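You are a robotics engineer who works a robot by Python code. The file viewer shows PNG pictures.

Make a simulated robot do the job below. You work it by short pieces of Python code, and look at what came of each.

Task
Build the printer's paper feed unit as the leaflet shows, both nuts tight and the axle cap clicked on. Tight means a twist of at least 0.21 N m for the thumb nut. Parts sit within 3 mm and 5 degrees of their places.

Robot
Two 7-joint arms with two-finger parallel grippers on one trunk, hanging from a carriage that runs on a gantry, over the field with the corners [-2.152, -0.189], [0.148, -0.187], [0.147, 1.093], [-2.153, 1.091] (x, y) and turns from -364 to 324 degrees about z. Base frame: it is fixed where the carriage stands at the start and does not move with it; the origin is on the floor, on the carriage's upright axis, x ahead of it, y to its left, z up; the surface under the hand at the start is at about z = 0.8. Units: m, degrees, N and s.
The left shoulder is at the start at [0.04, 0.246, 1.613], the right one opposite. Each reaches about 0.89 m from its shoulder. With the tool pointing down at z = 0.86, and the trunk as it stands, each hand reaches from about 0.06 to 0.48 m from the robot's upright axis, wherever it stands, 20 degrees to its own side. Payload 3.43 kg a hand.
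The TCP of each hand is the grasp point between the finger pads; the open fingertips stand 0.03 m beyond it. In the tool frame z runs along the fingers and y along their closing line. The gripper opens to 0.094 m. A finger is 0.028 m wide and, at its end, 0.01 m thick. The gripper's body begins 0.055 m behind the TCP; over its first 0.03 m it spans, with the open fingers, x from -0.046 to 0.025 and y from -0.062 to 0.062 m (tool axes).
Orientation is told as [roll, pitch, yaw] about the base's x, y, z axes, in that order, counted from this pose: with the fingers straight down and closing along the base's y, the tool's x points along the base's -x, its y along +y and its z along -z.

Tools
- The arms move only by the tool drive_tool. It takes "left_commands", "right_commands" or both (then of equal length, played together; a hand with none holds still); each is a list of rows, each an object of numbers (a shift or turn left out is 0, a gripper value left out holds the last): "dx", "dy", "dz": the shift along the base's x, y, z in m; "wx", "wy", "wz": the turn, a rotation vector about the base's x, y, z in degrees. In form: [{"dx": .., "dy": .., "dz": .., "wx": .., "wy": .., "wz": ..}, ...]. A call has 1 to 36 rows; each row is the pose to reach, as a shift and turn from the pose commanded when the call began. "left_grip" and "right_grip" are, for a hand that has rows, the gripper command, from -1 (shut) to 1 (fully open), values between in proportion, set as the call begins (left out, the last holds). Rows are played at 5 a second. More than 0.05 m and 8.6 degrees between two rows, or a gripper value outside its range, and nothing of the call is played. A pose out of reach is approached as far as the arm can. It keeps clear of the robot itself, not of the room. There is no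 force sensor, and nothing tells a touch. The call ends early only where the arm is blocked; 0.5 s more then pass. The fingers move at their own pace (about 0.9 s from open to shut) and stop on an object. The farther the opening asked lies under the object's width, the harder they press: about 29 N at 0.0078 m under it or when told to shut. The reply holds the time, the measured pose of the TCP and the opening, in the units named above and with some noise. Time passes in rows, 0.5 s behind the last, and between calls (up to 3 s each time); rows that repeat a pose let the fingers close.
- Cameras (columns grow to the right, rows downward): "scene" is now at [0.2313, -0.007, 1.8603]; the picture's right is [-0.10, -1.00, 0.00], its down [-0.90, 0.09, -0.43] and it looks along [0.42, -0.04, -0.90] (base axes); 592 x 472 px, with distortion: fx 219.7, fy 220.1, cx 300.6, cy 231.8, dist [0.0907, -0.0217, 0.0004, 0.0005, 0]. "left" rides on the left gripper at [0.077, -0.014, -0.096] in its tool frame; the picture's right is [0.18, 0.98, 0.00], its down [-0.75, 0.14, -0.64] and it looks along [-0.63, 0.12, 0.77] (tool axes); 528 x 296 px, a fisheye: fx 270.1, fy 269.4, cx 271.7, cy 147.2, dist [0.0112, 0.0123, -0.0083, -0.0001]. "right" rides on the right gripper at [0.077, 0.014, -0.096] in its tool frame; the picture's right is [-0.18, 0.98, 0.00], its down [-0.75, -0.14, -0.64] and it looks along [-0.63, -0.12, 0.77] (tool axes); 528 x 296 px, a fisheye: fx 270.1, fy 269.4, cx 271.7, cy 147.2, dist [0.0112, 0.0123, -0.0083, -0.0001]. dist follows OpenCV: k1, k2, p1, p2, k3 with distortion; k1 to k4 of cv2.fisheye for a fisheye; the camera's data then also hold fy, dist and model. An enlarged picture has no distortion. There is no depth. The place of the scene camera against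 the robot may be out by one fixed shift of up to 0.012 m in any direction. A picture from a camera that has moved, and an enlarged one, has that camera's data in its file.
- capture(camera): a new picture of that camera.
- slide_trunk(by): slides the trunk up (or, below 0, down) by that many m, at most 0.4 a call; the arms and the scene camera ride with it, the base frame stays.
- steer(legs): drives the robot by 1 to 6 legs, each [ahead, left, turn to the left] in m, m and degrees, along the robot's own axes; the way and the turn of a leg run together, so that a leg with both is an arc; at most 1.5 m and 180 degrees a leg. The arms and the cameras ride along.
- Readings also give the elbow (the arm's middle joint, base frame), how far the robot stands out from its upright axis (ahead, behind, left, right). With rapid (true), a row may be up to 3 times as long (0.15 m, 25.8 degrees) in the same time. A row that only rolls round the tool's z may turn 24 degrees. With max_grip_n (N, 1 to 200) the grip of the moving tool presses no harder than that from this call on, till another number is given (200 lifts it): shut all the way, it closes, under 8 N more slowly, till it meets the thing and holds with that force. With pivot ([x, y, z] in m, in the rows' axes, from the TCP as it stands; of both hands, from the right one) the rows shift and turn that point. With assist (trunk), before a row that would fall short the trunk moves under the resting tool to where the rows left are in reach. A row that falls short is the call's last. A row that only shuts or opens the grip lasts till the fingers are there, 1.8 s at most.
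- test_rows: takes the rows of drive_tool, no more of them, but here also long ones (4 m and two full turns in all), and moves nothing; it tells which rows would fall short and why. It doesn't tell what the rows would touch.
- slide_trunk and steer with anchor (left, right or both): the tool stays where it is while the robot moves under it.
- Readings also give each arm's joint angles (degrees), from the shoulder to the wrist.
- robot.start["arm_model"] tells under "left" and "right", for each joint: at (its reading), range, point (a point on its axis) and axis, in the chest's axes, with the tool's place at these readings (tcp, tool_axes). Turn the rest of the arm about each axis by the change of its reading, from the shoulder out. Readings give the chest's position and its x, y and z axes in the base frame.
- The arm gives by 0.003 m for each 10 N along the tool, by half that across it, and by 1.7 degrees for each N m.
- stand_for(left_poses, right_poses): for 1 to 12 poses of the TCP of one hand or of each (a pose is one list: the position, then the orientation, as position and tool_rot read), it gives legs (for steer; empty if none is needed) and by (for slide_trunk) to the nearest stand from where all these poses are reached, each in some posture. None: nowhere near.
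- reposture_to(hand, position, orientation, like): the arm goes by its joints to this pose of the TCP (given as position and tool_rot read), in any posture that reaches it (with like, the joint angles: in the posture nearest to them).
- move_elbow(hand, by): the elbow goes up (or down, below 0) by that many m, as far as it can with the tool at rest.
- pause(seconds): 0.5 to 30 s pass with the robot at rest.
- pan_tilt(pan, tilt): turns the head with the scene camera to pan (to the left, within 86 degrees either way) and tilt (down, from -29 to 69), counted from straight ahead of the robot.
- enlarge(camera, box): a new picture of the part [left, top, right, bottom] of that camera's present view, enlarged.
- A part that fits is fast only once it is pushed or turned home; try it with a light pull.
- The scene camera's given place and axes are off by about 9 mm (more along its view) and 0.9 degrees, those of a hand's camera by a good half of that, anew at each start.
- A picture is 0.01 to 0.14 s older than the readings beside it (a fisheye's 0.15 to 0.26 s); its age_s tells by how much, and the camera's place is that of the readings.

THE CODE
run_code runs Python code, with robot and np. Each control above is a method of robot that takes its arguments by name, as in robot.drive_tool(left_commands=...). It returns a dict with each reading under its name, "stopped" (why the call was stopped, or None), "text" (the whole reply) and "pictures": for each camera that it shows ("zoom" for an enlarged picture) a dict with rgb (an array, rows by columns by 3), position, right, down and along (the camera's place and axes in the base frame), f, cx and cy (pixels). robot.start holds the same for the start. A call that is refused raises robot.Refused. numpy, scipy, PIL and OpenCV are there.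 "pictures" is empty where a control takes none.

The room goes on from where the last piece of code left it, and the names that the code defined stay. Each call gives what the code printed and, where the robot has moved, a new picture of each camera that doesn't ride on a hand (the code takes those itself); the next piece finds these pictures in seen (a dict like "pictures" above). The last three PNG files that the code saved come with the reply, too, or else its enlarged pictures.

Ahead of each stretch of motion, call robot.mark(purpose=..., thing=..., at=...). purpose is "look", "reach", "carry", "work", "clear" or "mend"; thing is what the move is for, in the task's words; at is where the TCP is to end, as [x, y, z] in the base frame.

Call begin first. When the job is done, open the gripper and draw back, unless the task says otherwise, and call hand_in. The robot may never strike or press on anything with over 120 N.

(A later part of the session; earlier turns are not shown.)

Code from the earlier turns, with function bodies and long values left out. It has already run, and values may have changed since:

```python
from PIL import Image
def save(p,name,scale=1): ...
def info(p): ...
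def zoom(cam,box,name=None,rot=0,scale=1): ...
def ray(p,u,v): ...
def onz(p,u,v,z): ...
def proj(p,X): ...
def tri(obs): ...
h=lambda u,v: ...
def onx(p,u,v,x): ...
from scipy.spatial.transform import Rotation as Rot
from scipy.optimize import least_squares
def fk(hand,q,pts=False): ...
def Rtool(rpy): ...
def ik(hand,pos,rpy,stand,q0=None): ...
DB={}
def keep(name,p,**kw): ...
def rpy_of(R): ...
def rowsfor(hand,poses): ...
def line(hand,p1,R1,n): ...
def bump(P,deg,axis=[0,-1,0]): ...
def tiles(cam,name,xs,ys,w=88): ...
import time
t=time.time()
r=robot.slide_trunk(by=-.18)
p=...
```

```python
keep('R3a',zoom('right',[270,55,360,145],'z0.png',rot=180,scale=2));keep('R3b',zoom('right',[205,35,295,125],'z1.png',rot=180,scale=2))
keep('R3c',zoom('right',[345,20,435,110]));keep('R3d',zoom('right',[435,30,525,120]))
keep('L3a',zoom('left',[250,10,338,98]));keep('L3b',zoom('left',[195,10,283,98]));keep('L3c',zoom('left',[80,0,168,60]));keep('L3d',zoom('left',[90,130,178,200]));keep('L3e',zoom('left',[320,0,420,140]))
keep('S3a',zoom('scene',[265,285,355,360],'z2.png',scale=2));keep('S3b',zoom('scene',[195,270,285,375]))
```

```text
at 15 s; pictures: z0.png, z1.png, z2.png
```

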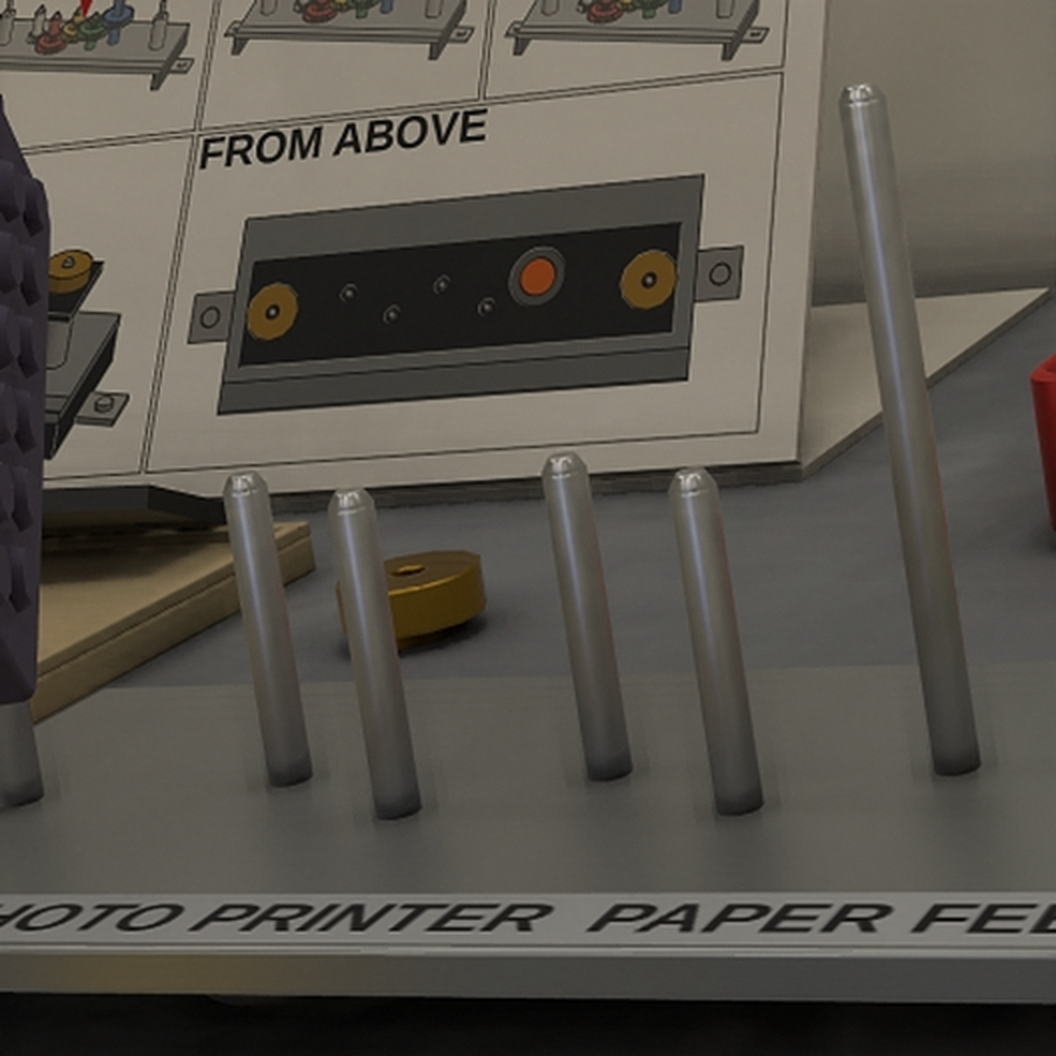

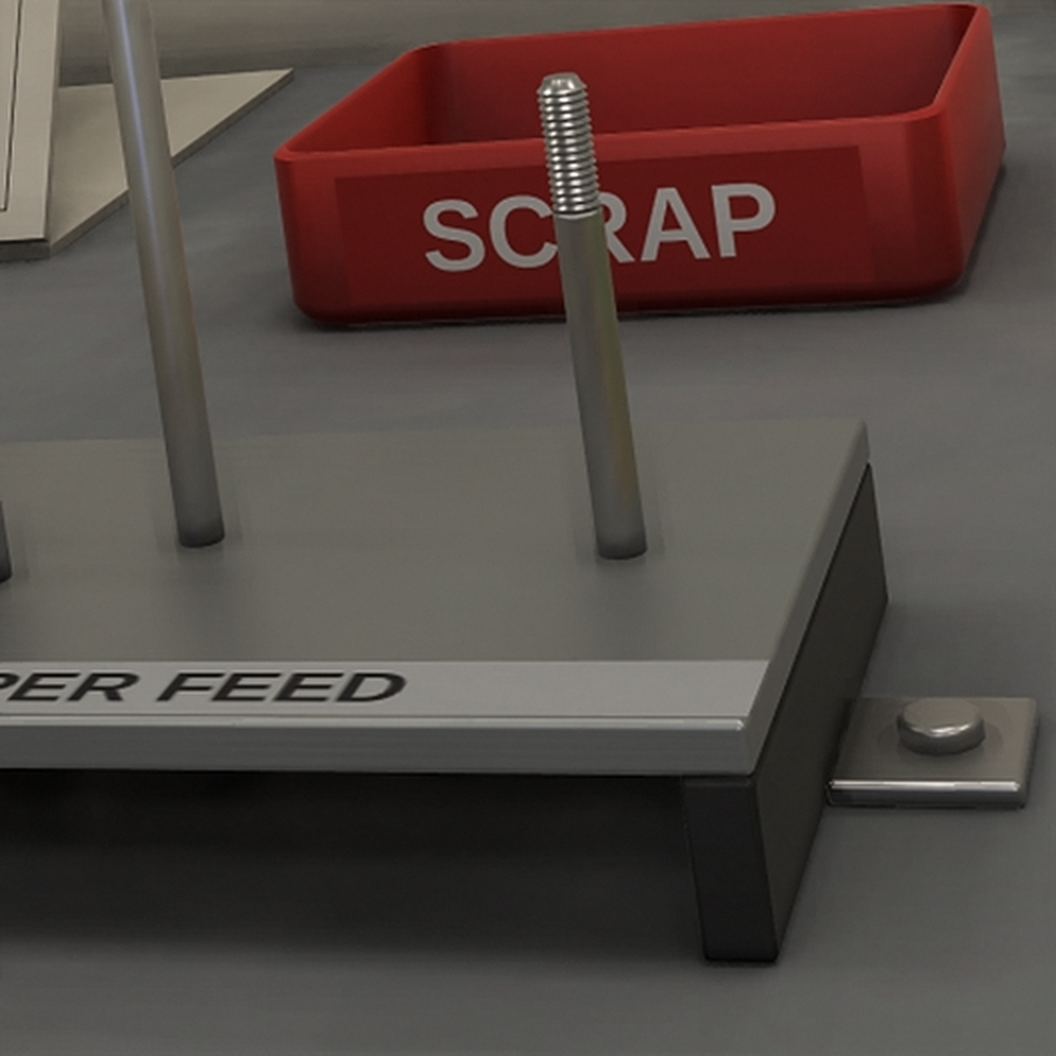

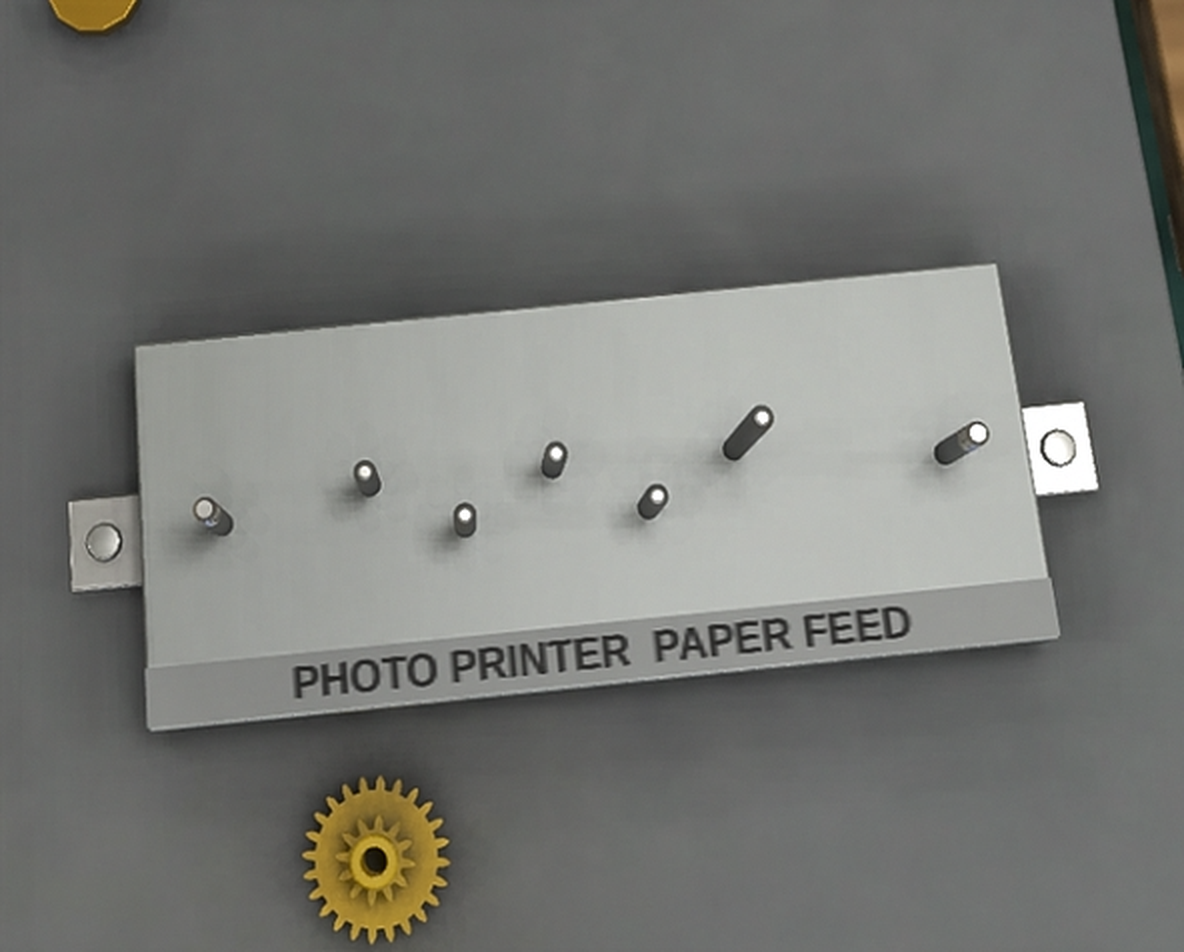

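```python
def montage(names,fn,cols=2,W=600,H=540):
    rows=(len(names)+cols-1)//cols;M=np.zeros((rows*H,cols*W,3),np.uint8)
    for i,n in enumerate(names):
        im=np.asarray(DB[n]['rgb'] if isinstance(n,str) else n).astype(np.uint8);y,x=(i//cols)*H,(i%cols)*W
        M[y:y+im.shape[0],x:x+im.shape[1]]=im
    Image.fromarray(M).save(fn)
montage(['L2a','L2b','L2c','L2d'],'z0.png');montage(['L3a','L3b','L3c','L3d'],'z1.png');montage(['L0a','L0b','S2a','S2b'],'z2.png')
```

```text
at 15 s; pictures: z0.png, z1.png, z2.png
```

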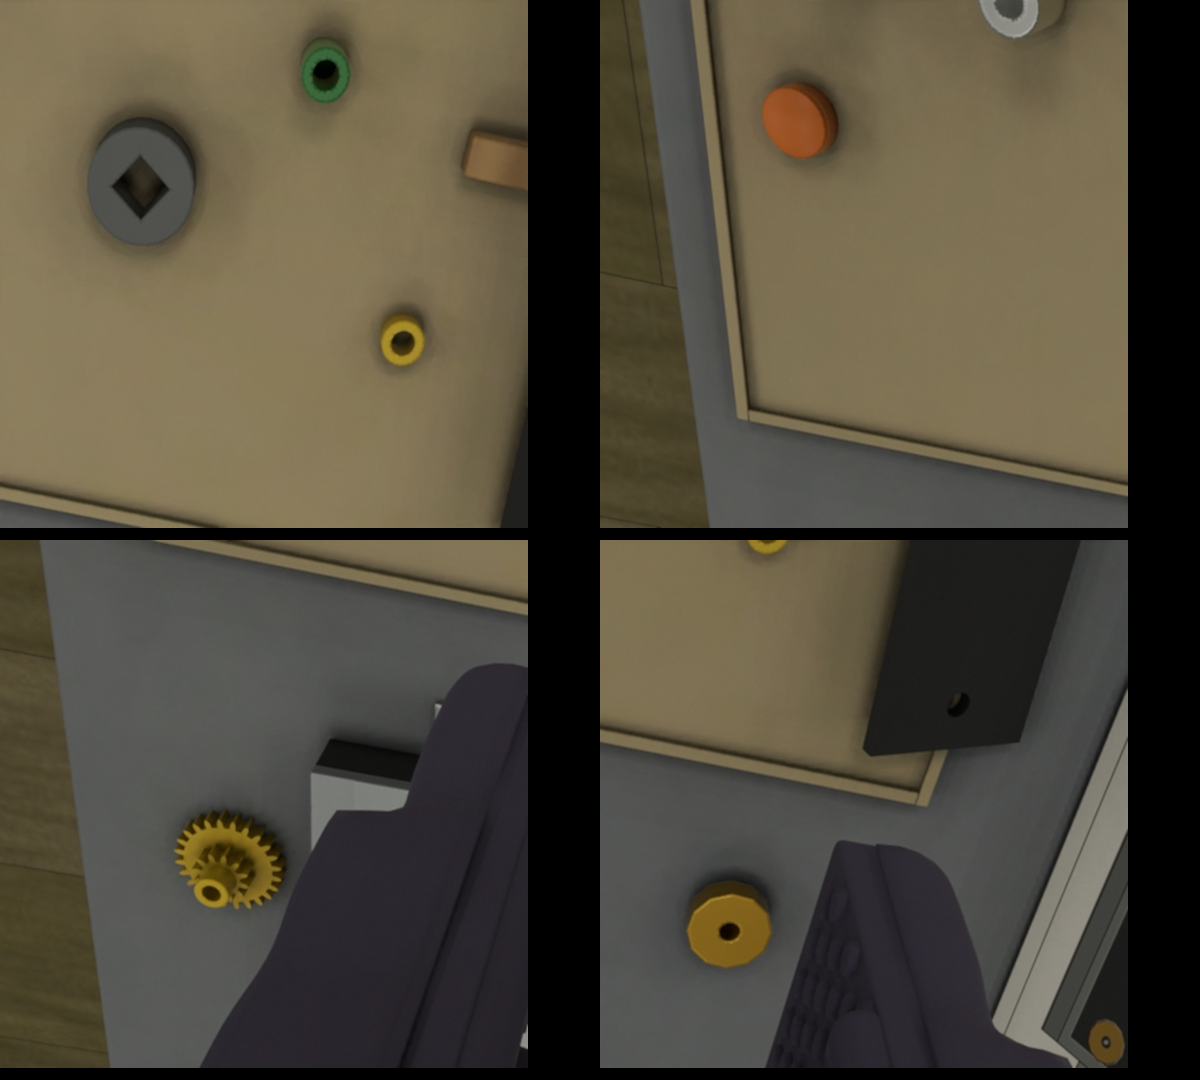

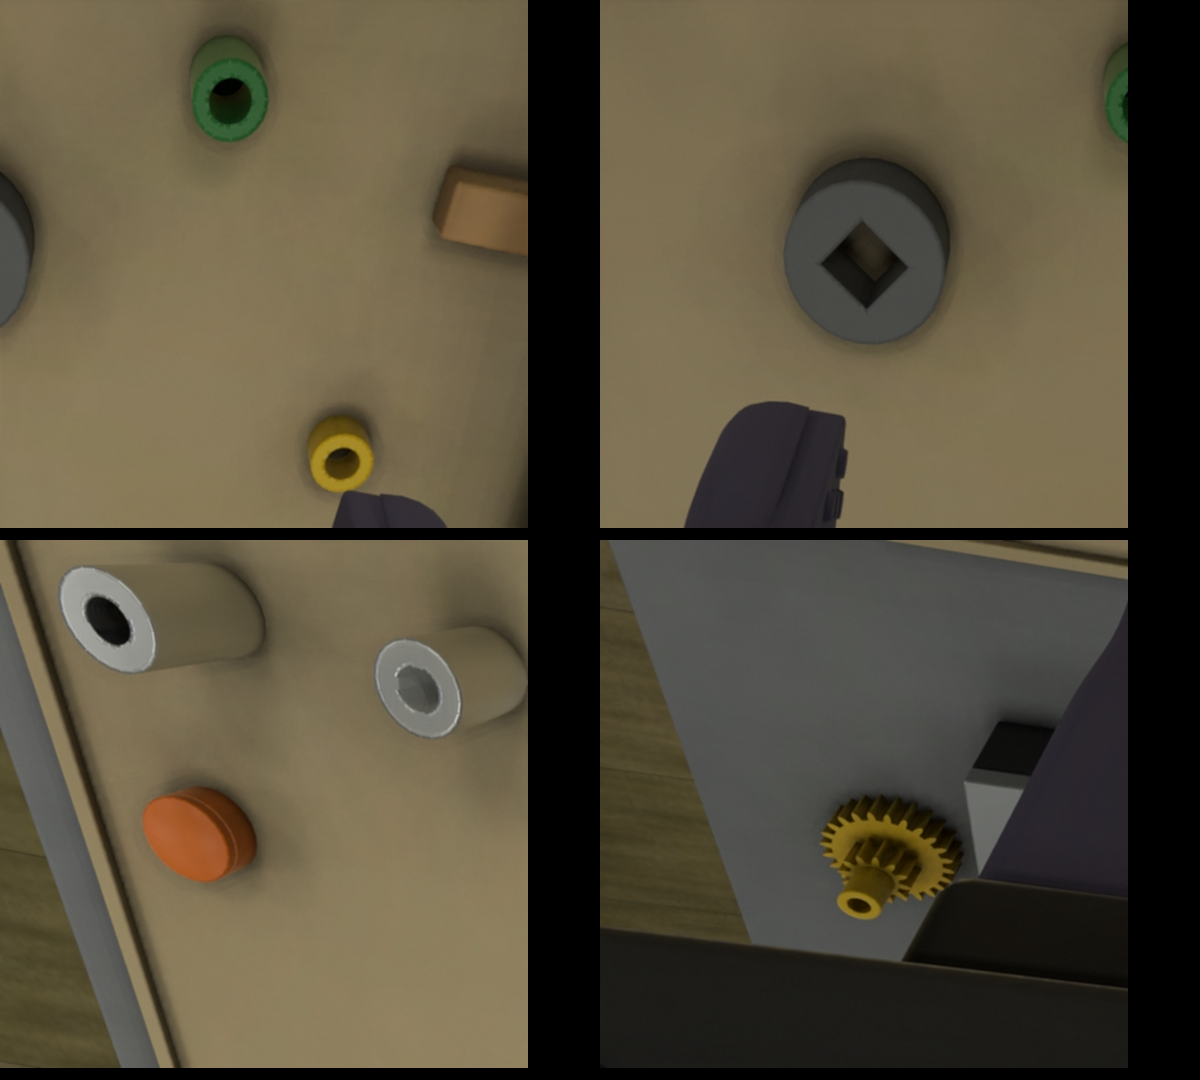

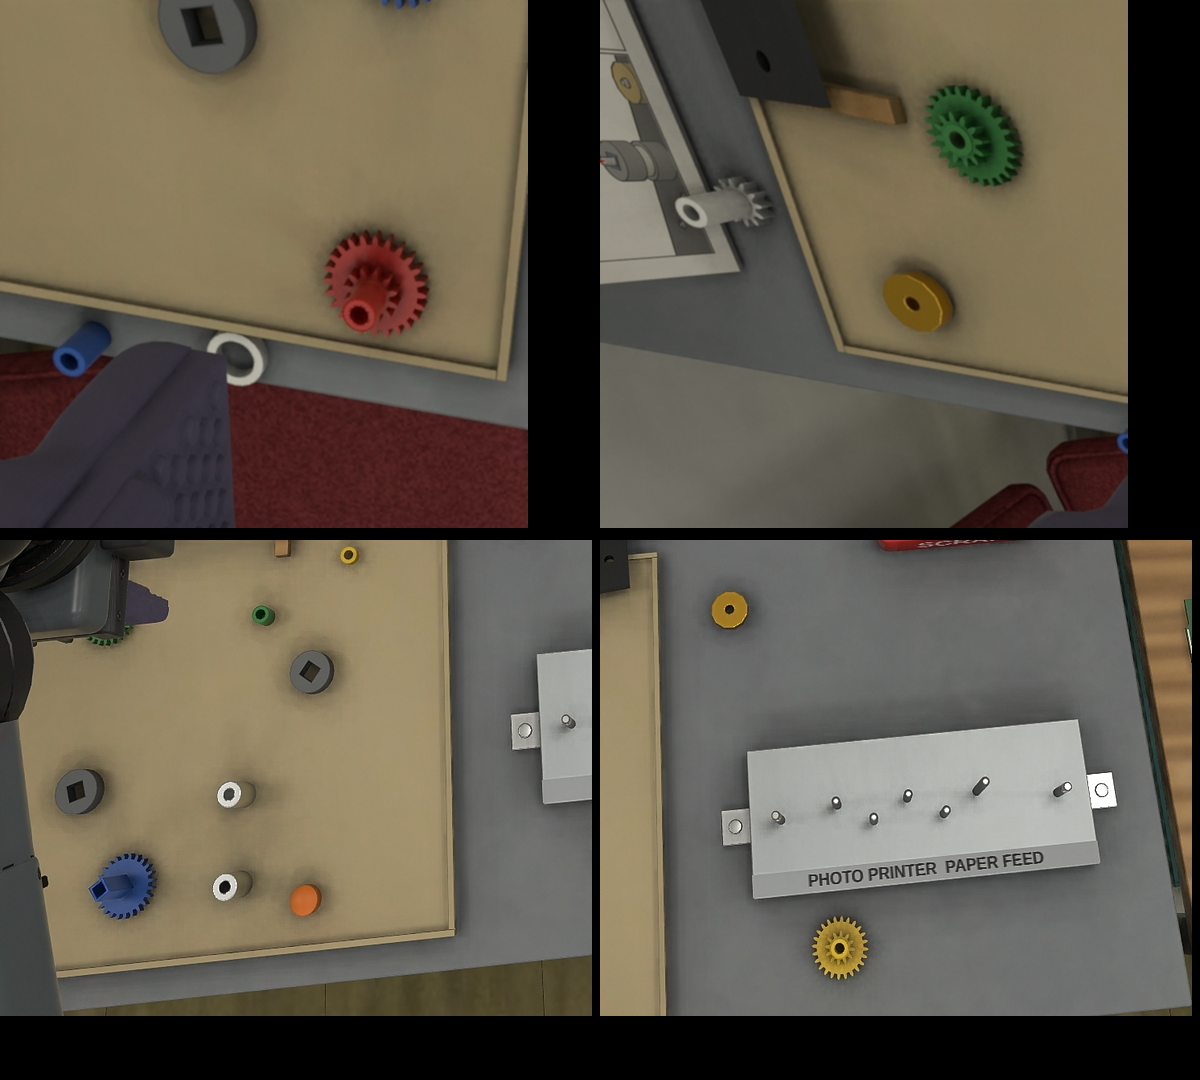

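```python
montage(['S1a','S1b','S3b','L3e'],'z0.png');montage(['R1a','R1b','R2a','R2b'],'z1.png');montage(['R3c','R3d'],'z2.png')
```

```text
at 15 s; pictures: z0.png, z1.png, z2.png
```

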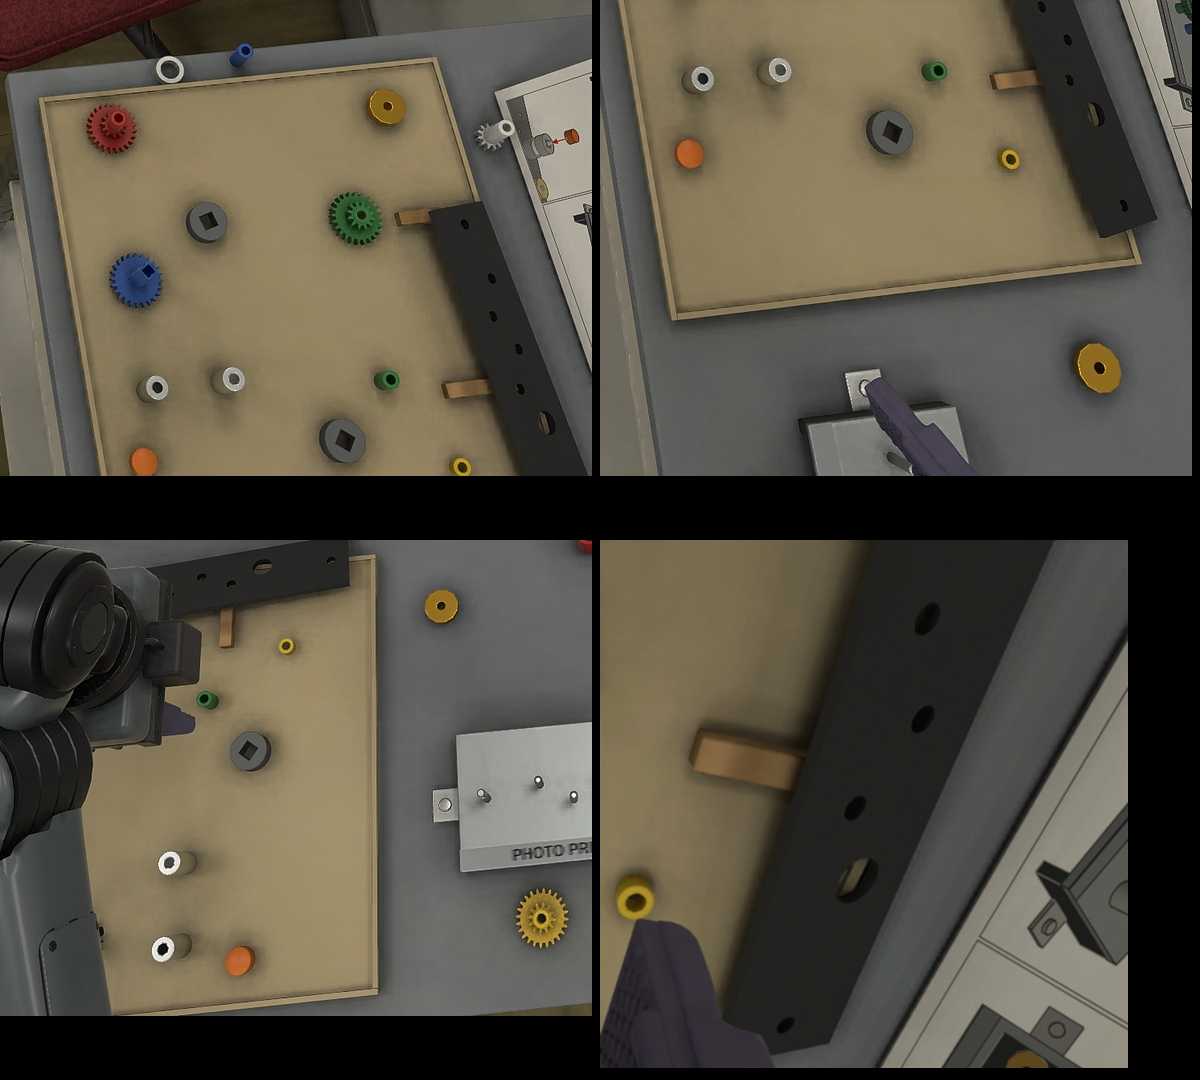

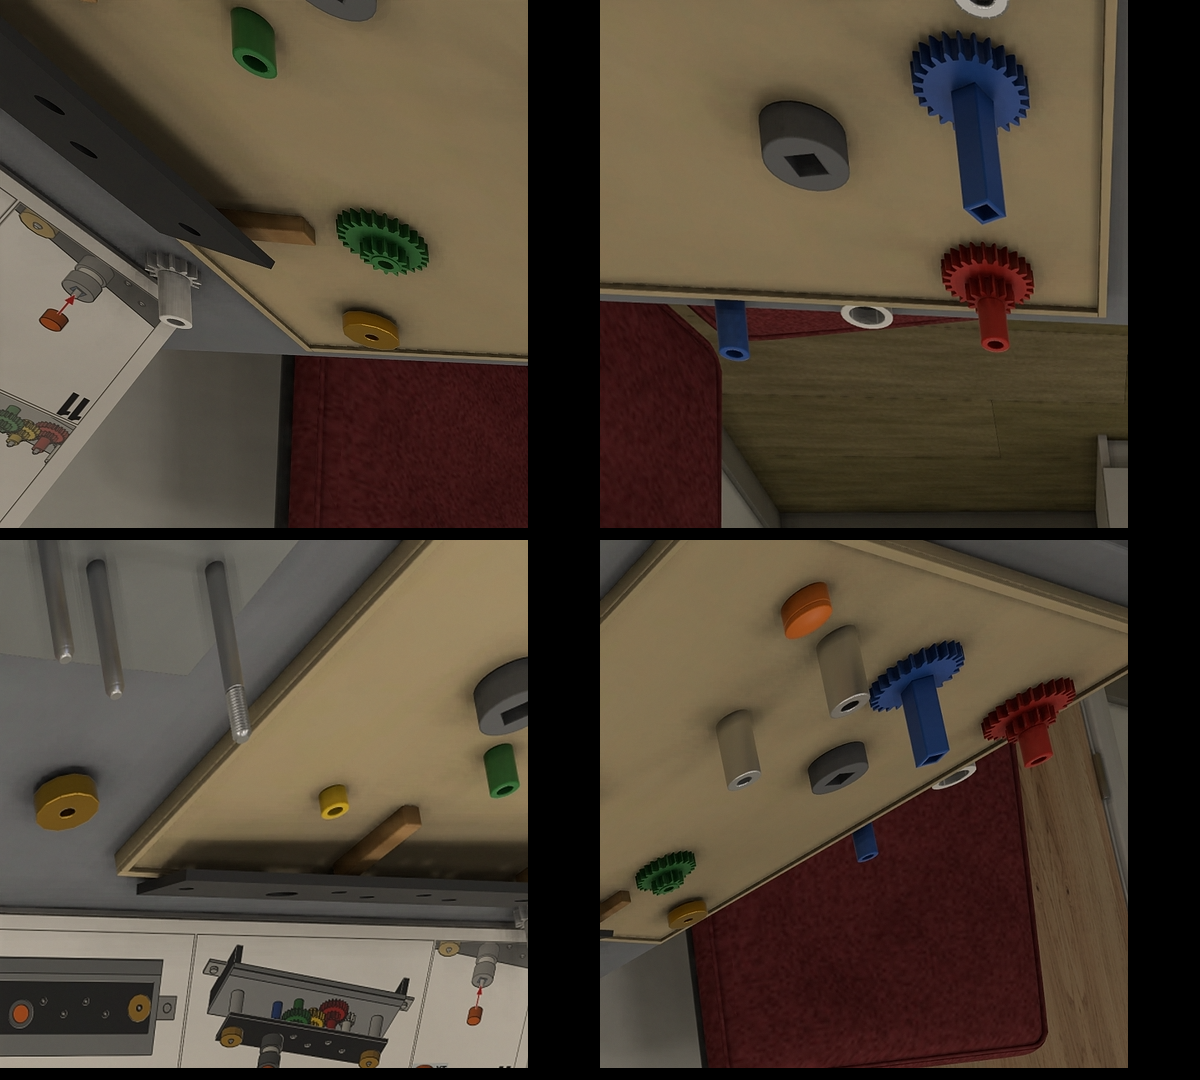

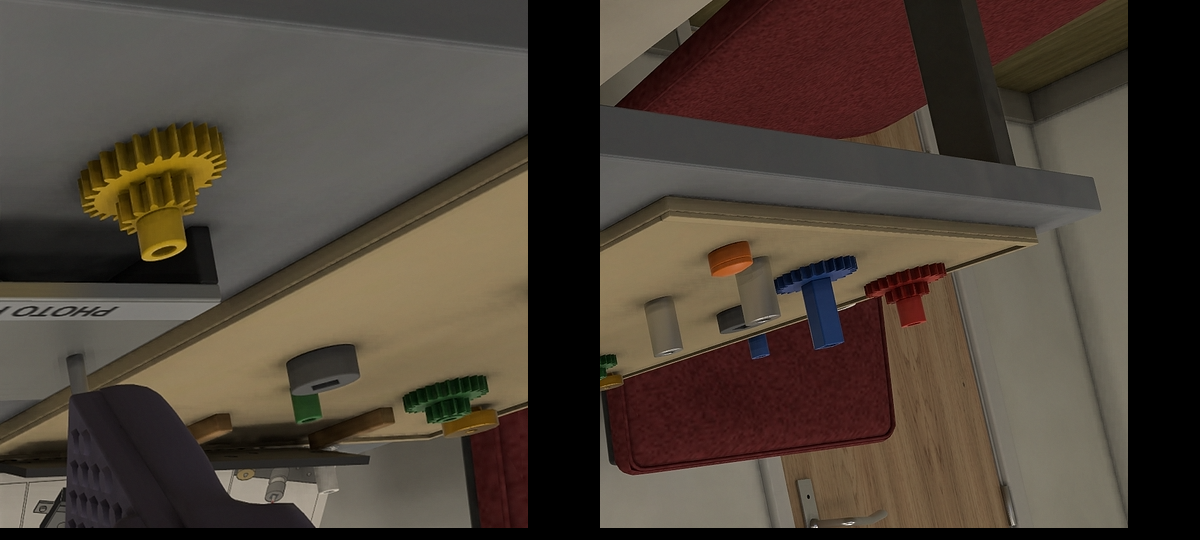

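```python
OBS=[]
def add(img,pts,two=False,flip=False,sig=1.0):
    for k,(u,v) in pts.items():
        if two: u,v=u/2-.25,v/2-.25
        if flip: u,v=527-u,527-v
        OBS.append((img,k,u,v,sig))
add('L2a',dict(gsl=(326,75),rol1=(141,187),ysl=(402,343)));add('L2b',dict(cap=(197,123),trayA=(138,418)));add('L2c',dict(ygear=(211,353),fA=(312,232)))
add('L2d',dict(nut1=(129,392),trayB=(328,266),h_s2=(358,164),pcA=(270,216),pcB=(420,202)))
add('L3a',dict(gsl=(230,101),ysl=(341,463)));add('L3b',dict(rol1=(264,265)));add('L3c',dict(so1=(108,80),so2=(418,150),cap=(188,297)));add('L3d',dict(ygear=(259,365),fA=(366,242)))
add('L3e',dict(ysl=(35,362),h_p2=(327,78),h_p3=(323,179),h_p4=(255,267),h_p5=(257,339),h_s2=(185,485)))
add('L0a',dict(rol2=(202,27),red=(359,314),bsl=(69,360),ring=(236,358),trayC=(506,380)));add('L0b',dict(green=(358,141),nut2=(312,303),pinion=(91,212),h_s1=(163,61),trayD=(240,351)))
add('L0c',dict(rol2=(179,141),blue=(360,65),red=(353,462),bsl=(32,511)))
add('R0a',dict(pinion=(116,266),nut2=(402,302),trayD=(214,447)));add('R0b',dict(rol2=(284,78),red=(403,285),ring=(182,384),bsl=(74,427)))
add('S2a',dict(ysl=(349,15),gsl=(262,75),rol1=(310,131),rol2=(76,251),so2=(229,254),so1=(225,347),cap=(304,360),blue=(98,349),trayA=(455,395),s1=(566,180),tabA=(525,191)))
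add('S2b',dict(nut1=(129,69),s1=(175,276),p1=(236,261),p2=(274,278),p3=(308,255),p4=(346,271),p5=(385,241),s2=(467,246),tabA=(135,287),tabB=(502,250),ygear=(239,408),fB=(148,212),fA=(154,358),fC=(478,180),fD=(499,322),trayB=(57,13),h_s2=(9,19)))
add('S3a',dict(s1=(204,509),p1=(364,471),p2=(465,514),p3=(556,453),p4=(657,495),p5=(762,417),s2=(978,432),tabA=(103,542),tabB=(1058,447),ygear=(374,862),fB=(136,347),fA=(149,729),fC=(996,264),fD=(1059,636)),two=True,sig=.6)
add('S3b',dict(nut1=(441,66),ysl=(286,106),gsl=(205,159),rol1=(248,210),so2=(169,323),so1=(163,409),cap=(238,422),ygear=(541,378),trayA=(379,454),trayB=(376,15),h_s2=(331,20),h_p5=(263,26),h_p4=(231,43),h_p3=(202,37)))
add('S1a',dict(ring=(170,69),bsl=(245,50),red=(118,118),nut2=(388,105),pinion=(507,128),green=(361,214),rol2=(208,220),blue=(148,271),so1=(156,388),so2=(233,379),gsl=(390,379),rol1=(345,440),ysl=(462,467),cap=(146,461),trayC=(39,99),trayD=(436,58),h_s1=(465,224),h_p1=(492,278),h_p2=(493,316),h_p3=(519,349),h_p4=(521,389),h_p5=(547,422),pcC=(433,210),pcD=(481,201)))
add('S1b',dict(so1=(102,78),so2=(179,70),gsl=(337,71),rol1=(292,131),ysl=(411,159),cap=(90,153),nut1=(499,368),trayA=(72,320),trayB=(541,264),h_s2=(524,206),pcA=(503,238),pcB=(557,219)))
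add('R1a',dict(gsl=(256,63),green=(387,264),nut2=(372,337),pinion=(176,322),h_s1=(189,229),h_p1=(84,150),h_p2=(49,105),pcC=(272,268)))
add('R1b',dict(rol2=(207,165),blue=(384,212),red=(395,344),bsl=(134,353),ring=(267,316),trayC=(506,317)))
add('R2a',dict(p2=(66,117),p1=(116,153),s1=(241,197),nut1=(67,272),ysl=(335,270),gsl=(504,250),h_s2=(186,349),h_p5=(282,354)))
add('R2b',dict(cap=(209,80),so1=(250,165),so2=(144,239),blue=(333,220),red=(439,223),rol2=(241,238),green=(70,348),bsl=(267,318)))
add('R3a',dict(p1=(243,476),p2=(350,492),p3=(562,456),p4=(691,471),p5=(857,87),nut1=(408,570)),two=True,flip=True)
add('R3b',dict(s2=(561,77),fC=(863,421),fD=(745,718),tabB=(940,716)),two=True,flip=True)
add('R3c',dict(ygear=(164,251),rol1=(327,385),gsl=(309,419),fA=(219,300)));add('R3d',dict(so2=(68,353),so1=(164,318),blue=(229,345),red=(314,323)))
add('S0a',dict(so1=(212,238),so2=(451,213),cap=(177,467),gsl=(957,228),ysl=(1153,488),rol1=(797,405)),two=True)
add('S0b',dict(ygear=(180,572),nut1=(1117,147),s1=(523,376),p1=(570,575),p2=(526,712),p3=(596,839),fA=(310,282),fB=(706,238),tabA=(502,201)),two=True)
add('S0c',dict(p3=(515,52),p4=(470,200),p5=(553,389),s2=(551,712),fD=(324,792),fC=(777,729),tabB=(554,803)),two=True)
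add('S0d',dict(red=(465,265),blue=(476,625),ring=(642,160),bsl=(821,111),rol2=(679,521),trayC=(301,229),so1=(474,909),so2=(668,889),gsl=(1080,901)),two=True)
add('S0e',dict(green=(384,508),nut2=(489,248),pinion=(768,295),trayD=(637,135),h_s1=(640,530),h_p1=(693,661),h_p2=(681,751),h_p3=(740,831),h_p4=(727,925),pcC=(553,495),pcD=(702,478)),two=True)
import re
def stopof(img): return re.match(r'[LRS]\d+',img).group()
def camRT(p):
    R=np.array([p['right'],p['down'],p['along']],float).T;U,_,V=np.linalg.svd(R);return U@V,np.array(p['position'],float)
CAL={c:np.zeros(7) for c in 'LRS'};NZ={};PT={}
def corr(p,c,nz=None):
    R,t=camRT(p);k=CAL[c];t=t+R@k[3:6];R=R@Rot.from_rotvec(k[:3]).as_matrix()
    if nz is not None: R=Rot.from_rotvec(nz[:3]).as_matrix()@R;t=t+nz[3:]
    q=dict(p);q.update(position=t,right=R[:,0],down=R[:,1],along=R[:,2],f=p['f']*(1+k[6]));return q
def V(img): return corr(DB[img],img[0],NZ.get(stopof(img)))
def BA(verbose=True,fs=1e-4):
    names=sorted({o[1] for o in OBS});stops=sorted({stopof(o[0]) for o in OBS})
    for n in names:
        if n not in PT:
            ob=[(V(o[0]),o[2],o[3]) for o in OBS if o[1]==n];PT[n]=tri(ob)[0] if len(ob)>1 else onz(*ob[0],.83)
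    ci=np.array(['LRS'.index(o[0][0]) for o in OBS]);si=np.array([stops.index(stopof(o[0])) for o in OBS]);pi=np.array([names.index(o[1]) for o in OBS])
    RT={i:camRT(DB[i]) for i in {o[0] for o in OBS}};Rs=np.array([RT[o[0]][0] for o in OBS]);ts=np.array([RT[o[0]][1] for o in OBS])
    fc=np.array([[DB[o[0]]['f'],DB[o[0]]['cx'],DB[o[0]]['cy']] for o in OBS]);uv=np.array([o[2:4] for o in OBS]);sg=np.array([o[4] for o in OBS])
    x0=np.r_[np.concatenate([CAL[c] for c in 'LRS']),np.concatenate([NZ.get(s,np.zeros(6)) for s in stops]),np.concatenate([PT[n] for n in names])];a=21+6*len(stops)
    cs=np.array([[.01]*3+[.005]*3+[fs]]*2+[[.015]*3+[.01]*3+[fs]]);ns=np.array([.0009]*3+[.0005]*3)
    def res(x):
        C=x[:21].reshape(3,7);N=x[21:a].reshape(-1,6);P=x[a:].reshape(-1,3)
        t=ts+np.einsum('nij,nj->ni',Rs,C[ci,3:6])+N[si,3:];R=Rot.from_rotvec(N[:,:3]).as_matrix()[si]@Rs@Rot.from_rotvec(C[:,:3]).as_matrix()[ci]
        c=np.einsum('nji,nj->ni',R,P[pi]-t);e=c[:,:2]/c[:,2:]*(fc[:,:1]*(1+C[ci,6:]))+fc[:,1:]-uv
        return e,np.r_[(e/sg[:,None]).ravel(),(C/cs).ravel(),(N/ns).ravel()]
    s=least_squares(lambda x:res(x)[1],x0,loss='soft_l1',f_scale=2,x_scale=1e-3);x=s.x
    for i,c in enumerate('LRS'): CAL[c]=x[7*i:7*i+7]
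    for i,k in enumerate(stops): NZ[k]=x[21+6*i:27+6*i]
    for i,n in enumerate(names): PT[n]=x[a+3*i:a+3*i+3]
    e=res(x)[0];sd=np.sqrt(np.diag(np.linalg.pinv(s.jac.T@s.jac)))
    print('rms',np.sqrt((e**2).mean()).round(2),[(o[0],o[1],ee.round(1).tolist()) for o,ee in zip(OBS,e) if np.abs(ee).max()>2.5*o[4]])
    for i,c in enumerate('LRS'): print(c,np.degrees(CAL[c][:3]).round(2),(CAL[c][3:]*1000).round(2),'sd',(sd[7*i+3:7*i+6]*1000).round(2))
    if verbose:
        for k in stops: print(k,np.degrees(NZ[k][:3]).round(2),(NZ[k][3:]*1000).round(2))
        for i,n in enumerate(names): print(n,PT[n],(sd[a+3*i:a+3*i+3]*1000).round(1))
BA()
```

```text
rms 0.53 []
L [ 0.91 -0.34 -0.44] [ 2.96  1.6  10.09 -0.  ] sd [0.76 1.47 1.46]
R [ 0.58 -0.35 -0.09] [-2.35 -1.92 -1.97 -0.01] sd [0.68 1.68 0.85]
S [ 0.96 -0.05  0.14] [ 1.23 -5.22 16.02 -0.  ] sd [1.2  1.96 2.3 ]
L0 [-0.01 -0.05 -0.02] [0.13 0.18 0.79]
L2 [ 0.07 -0.1   0.45] [ 2.88  0.48 -0.04]
L3 [-0.08  0.02 -0.12] [-1.8  -0.31 -0.8 ]
R0 [-0.01  0.02 -0.  ] [-0.26 -0.   -0.32]
R1 [-0.02  0.02 -0.12] [-0.51 -0.82 -0.07]
R2 [-0.07  0.    0.46] [ 0.52 -0.48  0.95]
R3 [ 0.02 -0.03 -0.02] [ 0.13  0.04 -0.26]
S0 [ 0.02 -0.01 -0.01] [ 0.09  0.19 -0.26]
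S1 [ 0.05 -0.04  0.01] [0.25 0.22 0.09]
S2 [0.02 0.03 0.02] [-0.22  0.05  0.28]
S3 [ 0.02  0.03 -0.02] [-0.21  0.26 -0.12]
blue [0.4989 0.0485 0.8588] [0.6 0.4 1.4]
bsl [ 0.6573 -0.0674  0.826 ] [0.9 0.6 1.5]
cap [0.3782 0.0681 0.8182] [0.5 0.4 1.4]
fA [0.217  0.0253 0.8248] [0.5 0.4 1.5]
fB [ 0.2168 -0.0696  0.8216] [0.6 0.7 4.3]
fC [-0.0229 -0.0693  0.824 ] [0.7 0.8 1.5]
fD [-0.023   0.0254  0.8251] [0.7 0.7 1.5]
green [ 0.5257 -0.1244  0.8246] [0.8 0.6 1.5]
gsl [ 0.4118 -0.1145  0.8249] [0.7 0.5 1.4]
h_p1 [ 0.4715 -0.2086  0.8215] [1.  0.7 1.7]
h_p2 [ 0.4457 -0.1999  0.8249] [0.8 0.6 1.6]
h_p3 [ 0.4224 -0.2138  0.8191] [0.8 0.8 1.9]
h_p4 [ 0.3966 -0.2049  0.8224] [0.8 0.7 1.8]
h_p5 [ 0.3735 -0.219   0.8166] [0.8 0.7 1.6]
h_s1 [ 0.5108 -0.1991  0.8251] [0.9 0.7 1.6]
h_s2 [ 0.316  -0.2185  0.8171] [0.8 0.7 1.5]
nut1 [ 0.2259 -0.1732  0.8119] [0.7 0.6 1.5]
nut2 [ 0.6046 -0.1688  0.82  ] [0.9 0.6 1.6]
p1 [ 0.1552 -0.0283  0.8675] [0.5 0.5 1.5]
p2 [ 0.1305 -0.0157  0.8677] [0.6 0.6 1.5]
p3 [ 0.1059 -0.0282  0.8679] [0.6 0.6 1.5]
p4 [ 0.0812 -0.0158  0.868 ] [0.6 0.6 1.5]
p5 [ 0.0566 -0.0282  0.9123] [0.6 0.7 1.6]
pcA [ 0.2991 -0.1958  0.8256] [1.  0.9 2.6]
pcB [ 0.3052 -0.2436  0.8073] [1.1 1.1 2.8]
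pcC [ 0.5213 -0.1732  0.8357] [1.  0.7 1.7]
pcD [ 0.5279 -0.2225  0.8121] [1.2 1.3 3.5]
pinion [ 0.576  -0.2478  0.8349] [1.  0.7 1.6]
red [0.6114 0.0457 0.8435] [0.8 0.5 1.4]
ring [ 0.6537 -0.0101  0.8072] [0.9 0.6 1.5]
rol1 [ 0.377  -0.0733  0.8214] [0.6 0.4 1.5]
rol2 [ 0.5333 -0.0111  0.8215] [0.7 0.5 1.4]
s1 [ 0.1953 -0.0221  0.8824] [0.5 0.5 1.5]
s2 [-0.0004 -0.0222  0.8829] [0.7 0.7 1.6]
so1 [0.4231 0.0553 0.8438] [0.5 0.4 1.4]
so2 [0.4229 0.0011 0.844 ] [0.6 0.4 1.5]
tabA [ 0.2295 -0.0218  0.8061] [0.6 0.5 4.4]
tabB [-0.0353 -0.022   0.8043] [0.7 0.8 1.5]
trayA [0.2808 0.0982 0.8094] [0.5 0.5 1.7]
trayB [ 0.2804 -0.2226  0.8091] [0.8 0.8 1.9]
trayC [0.6404 0.0979 0.8106] [0.9 0.6 1.6]
trayD [ 0.6414 -0.2224  0.8088] [1.  0.7 1.8]
ygear [0.1611 0.0611 0.8263] [0.5 0.5 1.5]
ysl [ 0.3516 -0.1515  0.8157] [0.7 0.5 1.5]
at 15 s; pictures: none, as the robot has not moved
```

```python
keep('L3f',zoom('left',[195,60,265,170],'z0.png',scale=2));keep('L3g',zoom('left',[275,75,365,185],'z1.png',scale=2))
zoom('scene',[340,370,430,450],'z2.png',scale=2)
for k in ['L3f','L3g']: print(info(DB[k]))
```

```text
{'position': [0.471, -0.0865, 1.0681], 'right': [0.1917, -0.9815, 0.0016], 'down': [-0.7511, -0.1457, 0.6439], 'along': [-0.6317, -0.1247, -0.7651], 'f': 1222.9, 'cx': 463.7, 'cy': 421.0, 'age_s': 0.221}
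{'position': [0.471, -0.0865, 1.0681], 'right': [0.1917, -0.9815, 0.0016], 'down': [-0.7511, -0.1457, 0.6439], 'along': [-0.6317, -0.1247, -0.7651], 'f': 1220.2, 'cx': 31.6, 'cy': 348.3, 'age_s': 0.221}
at 15 s; pictures: z0.png, z1.png, z2.png
```

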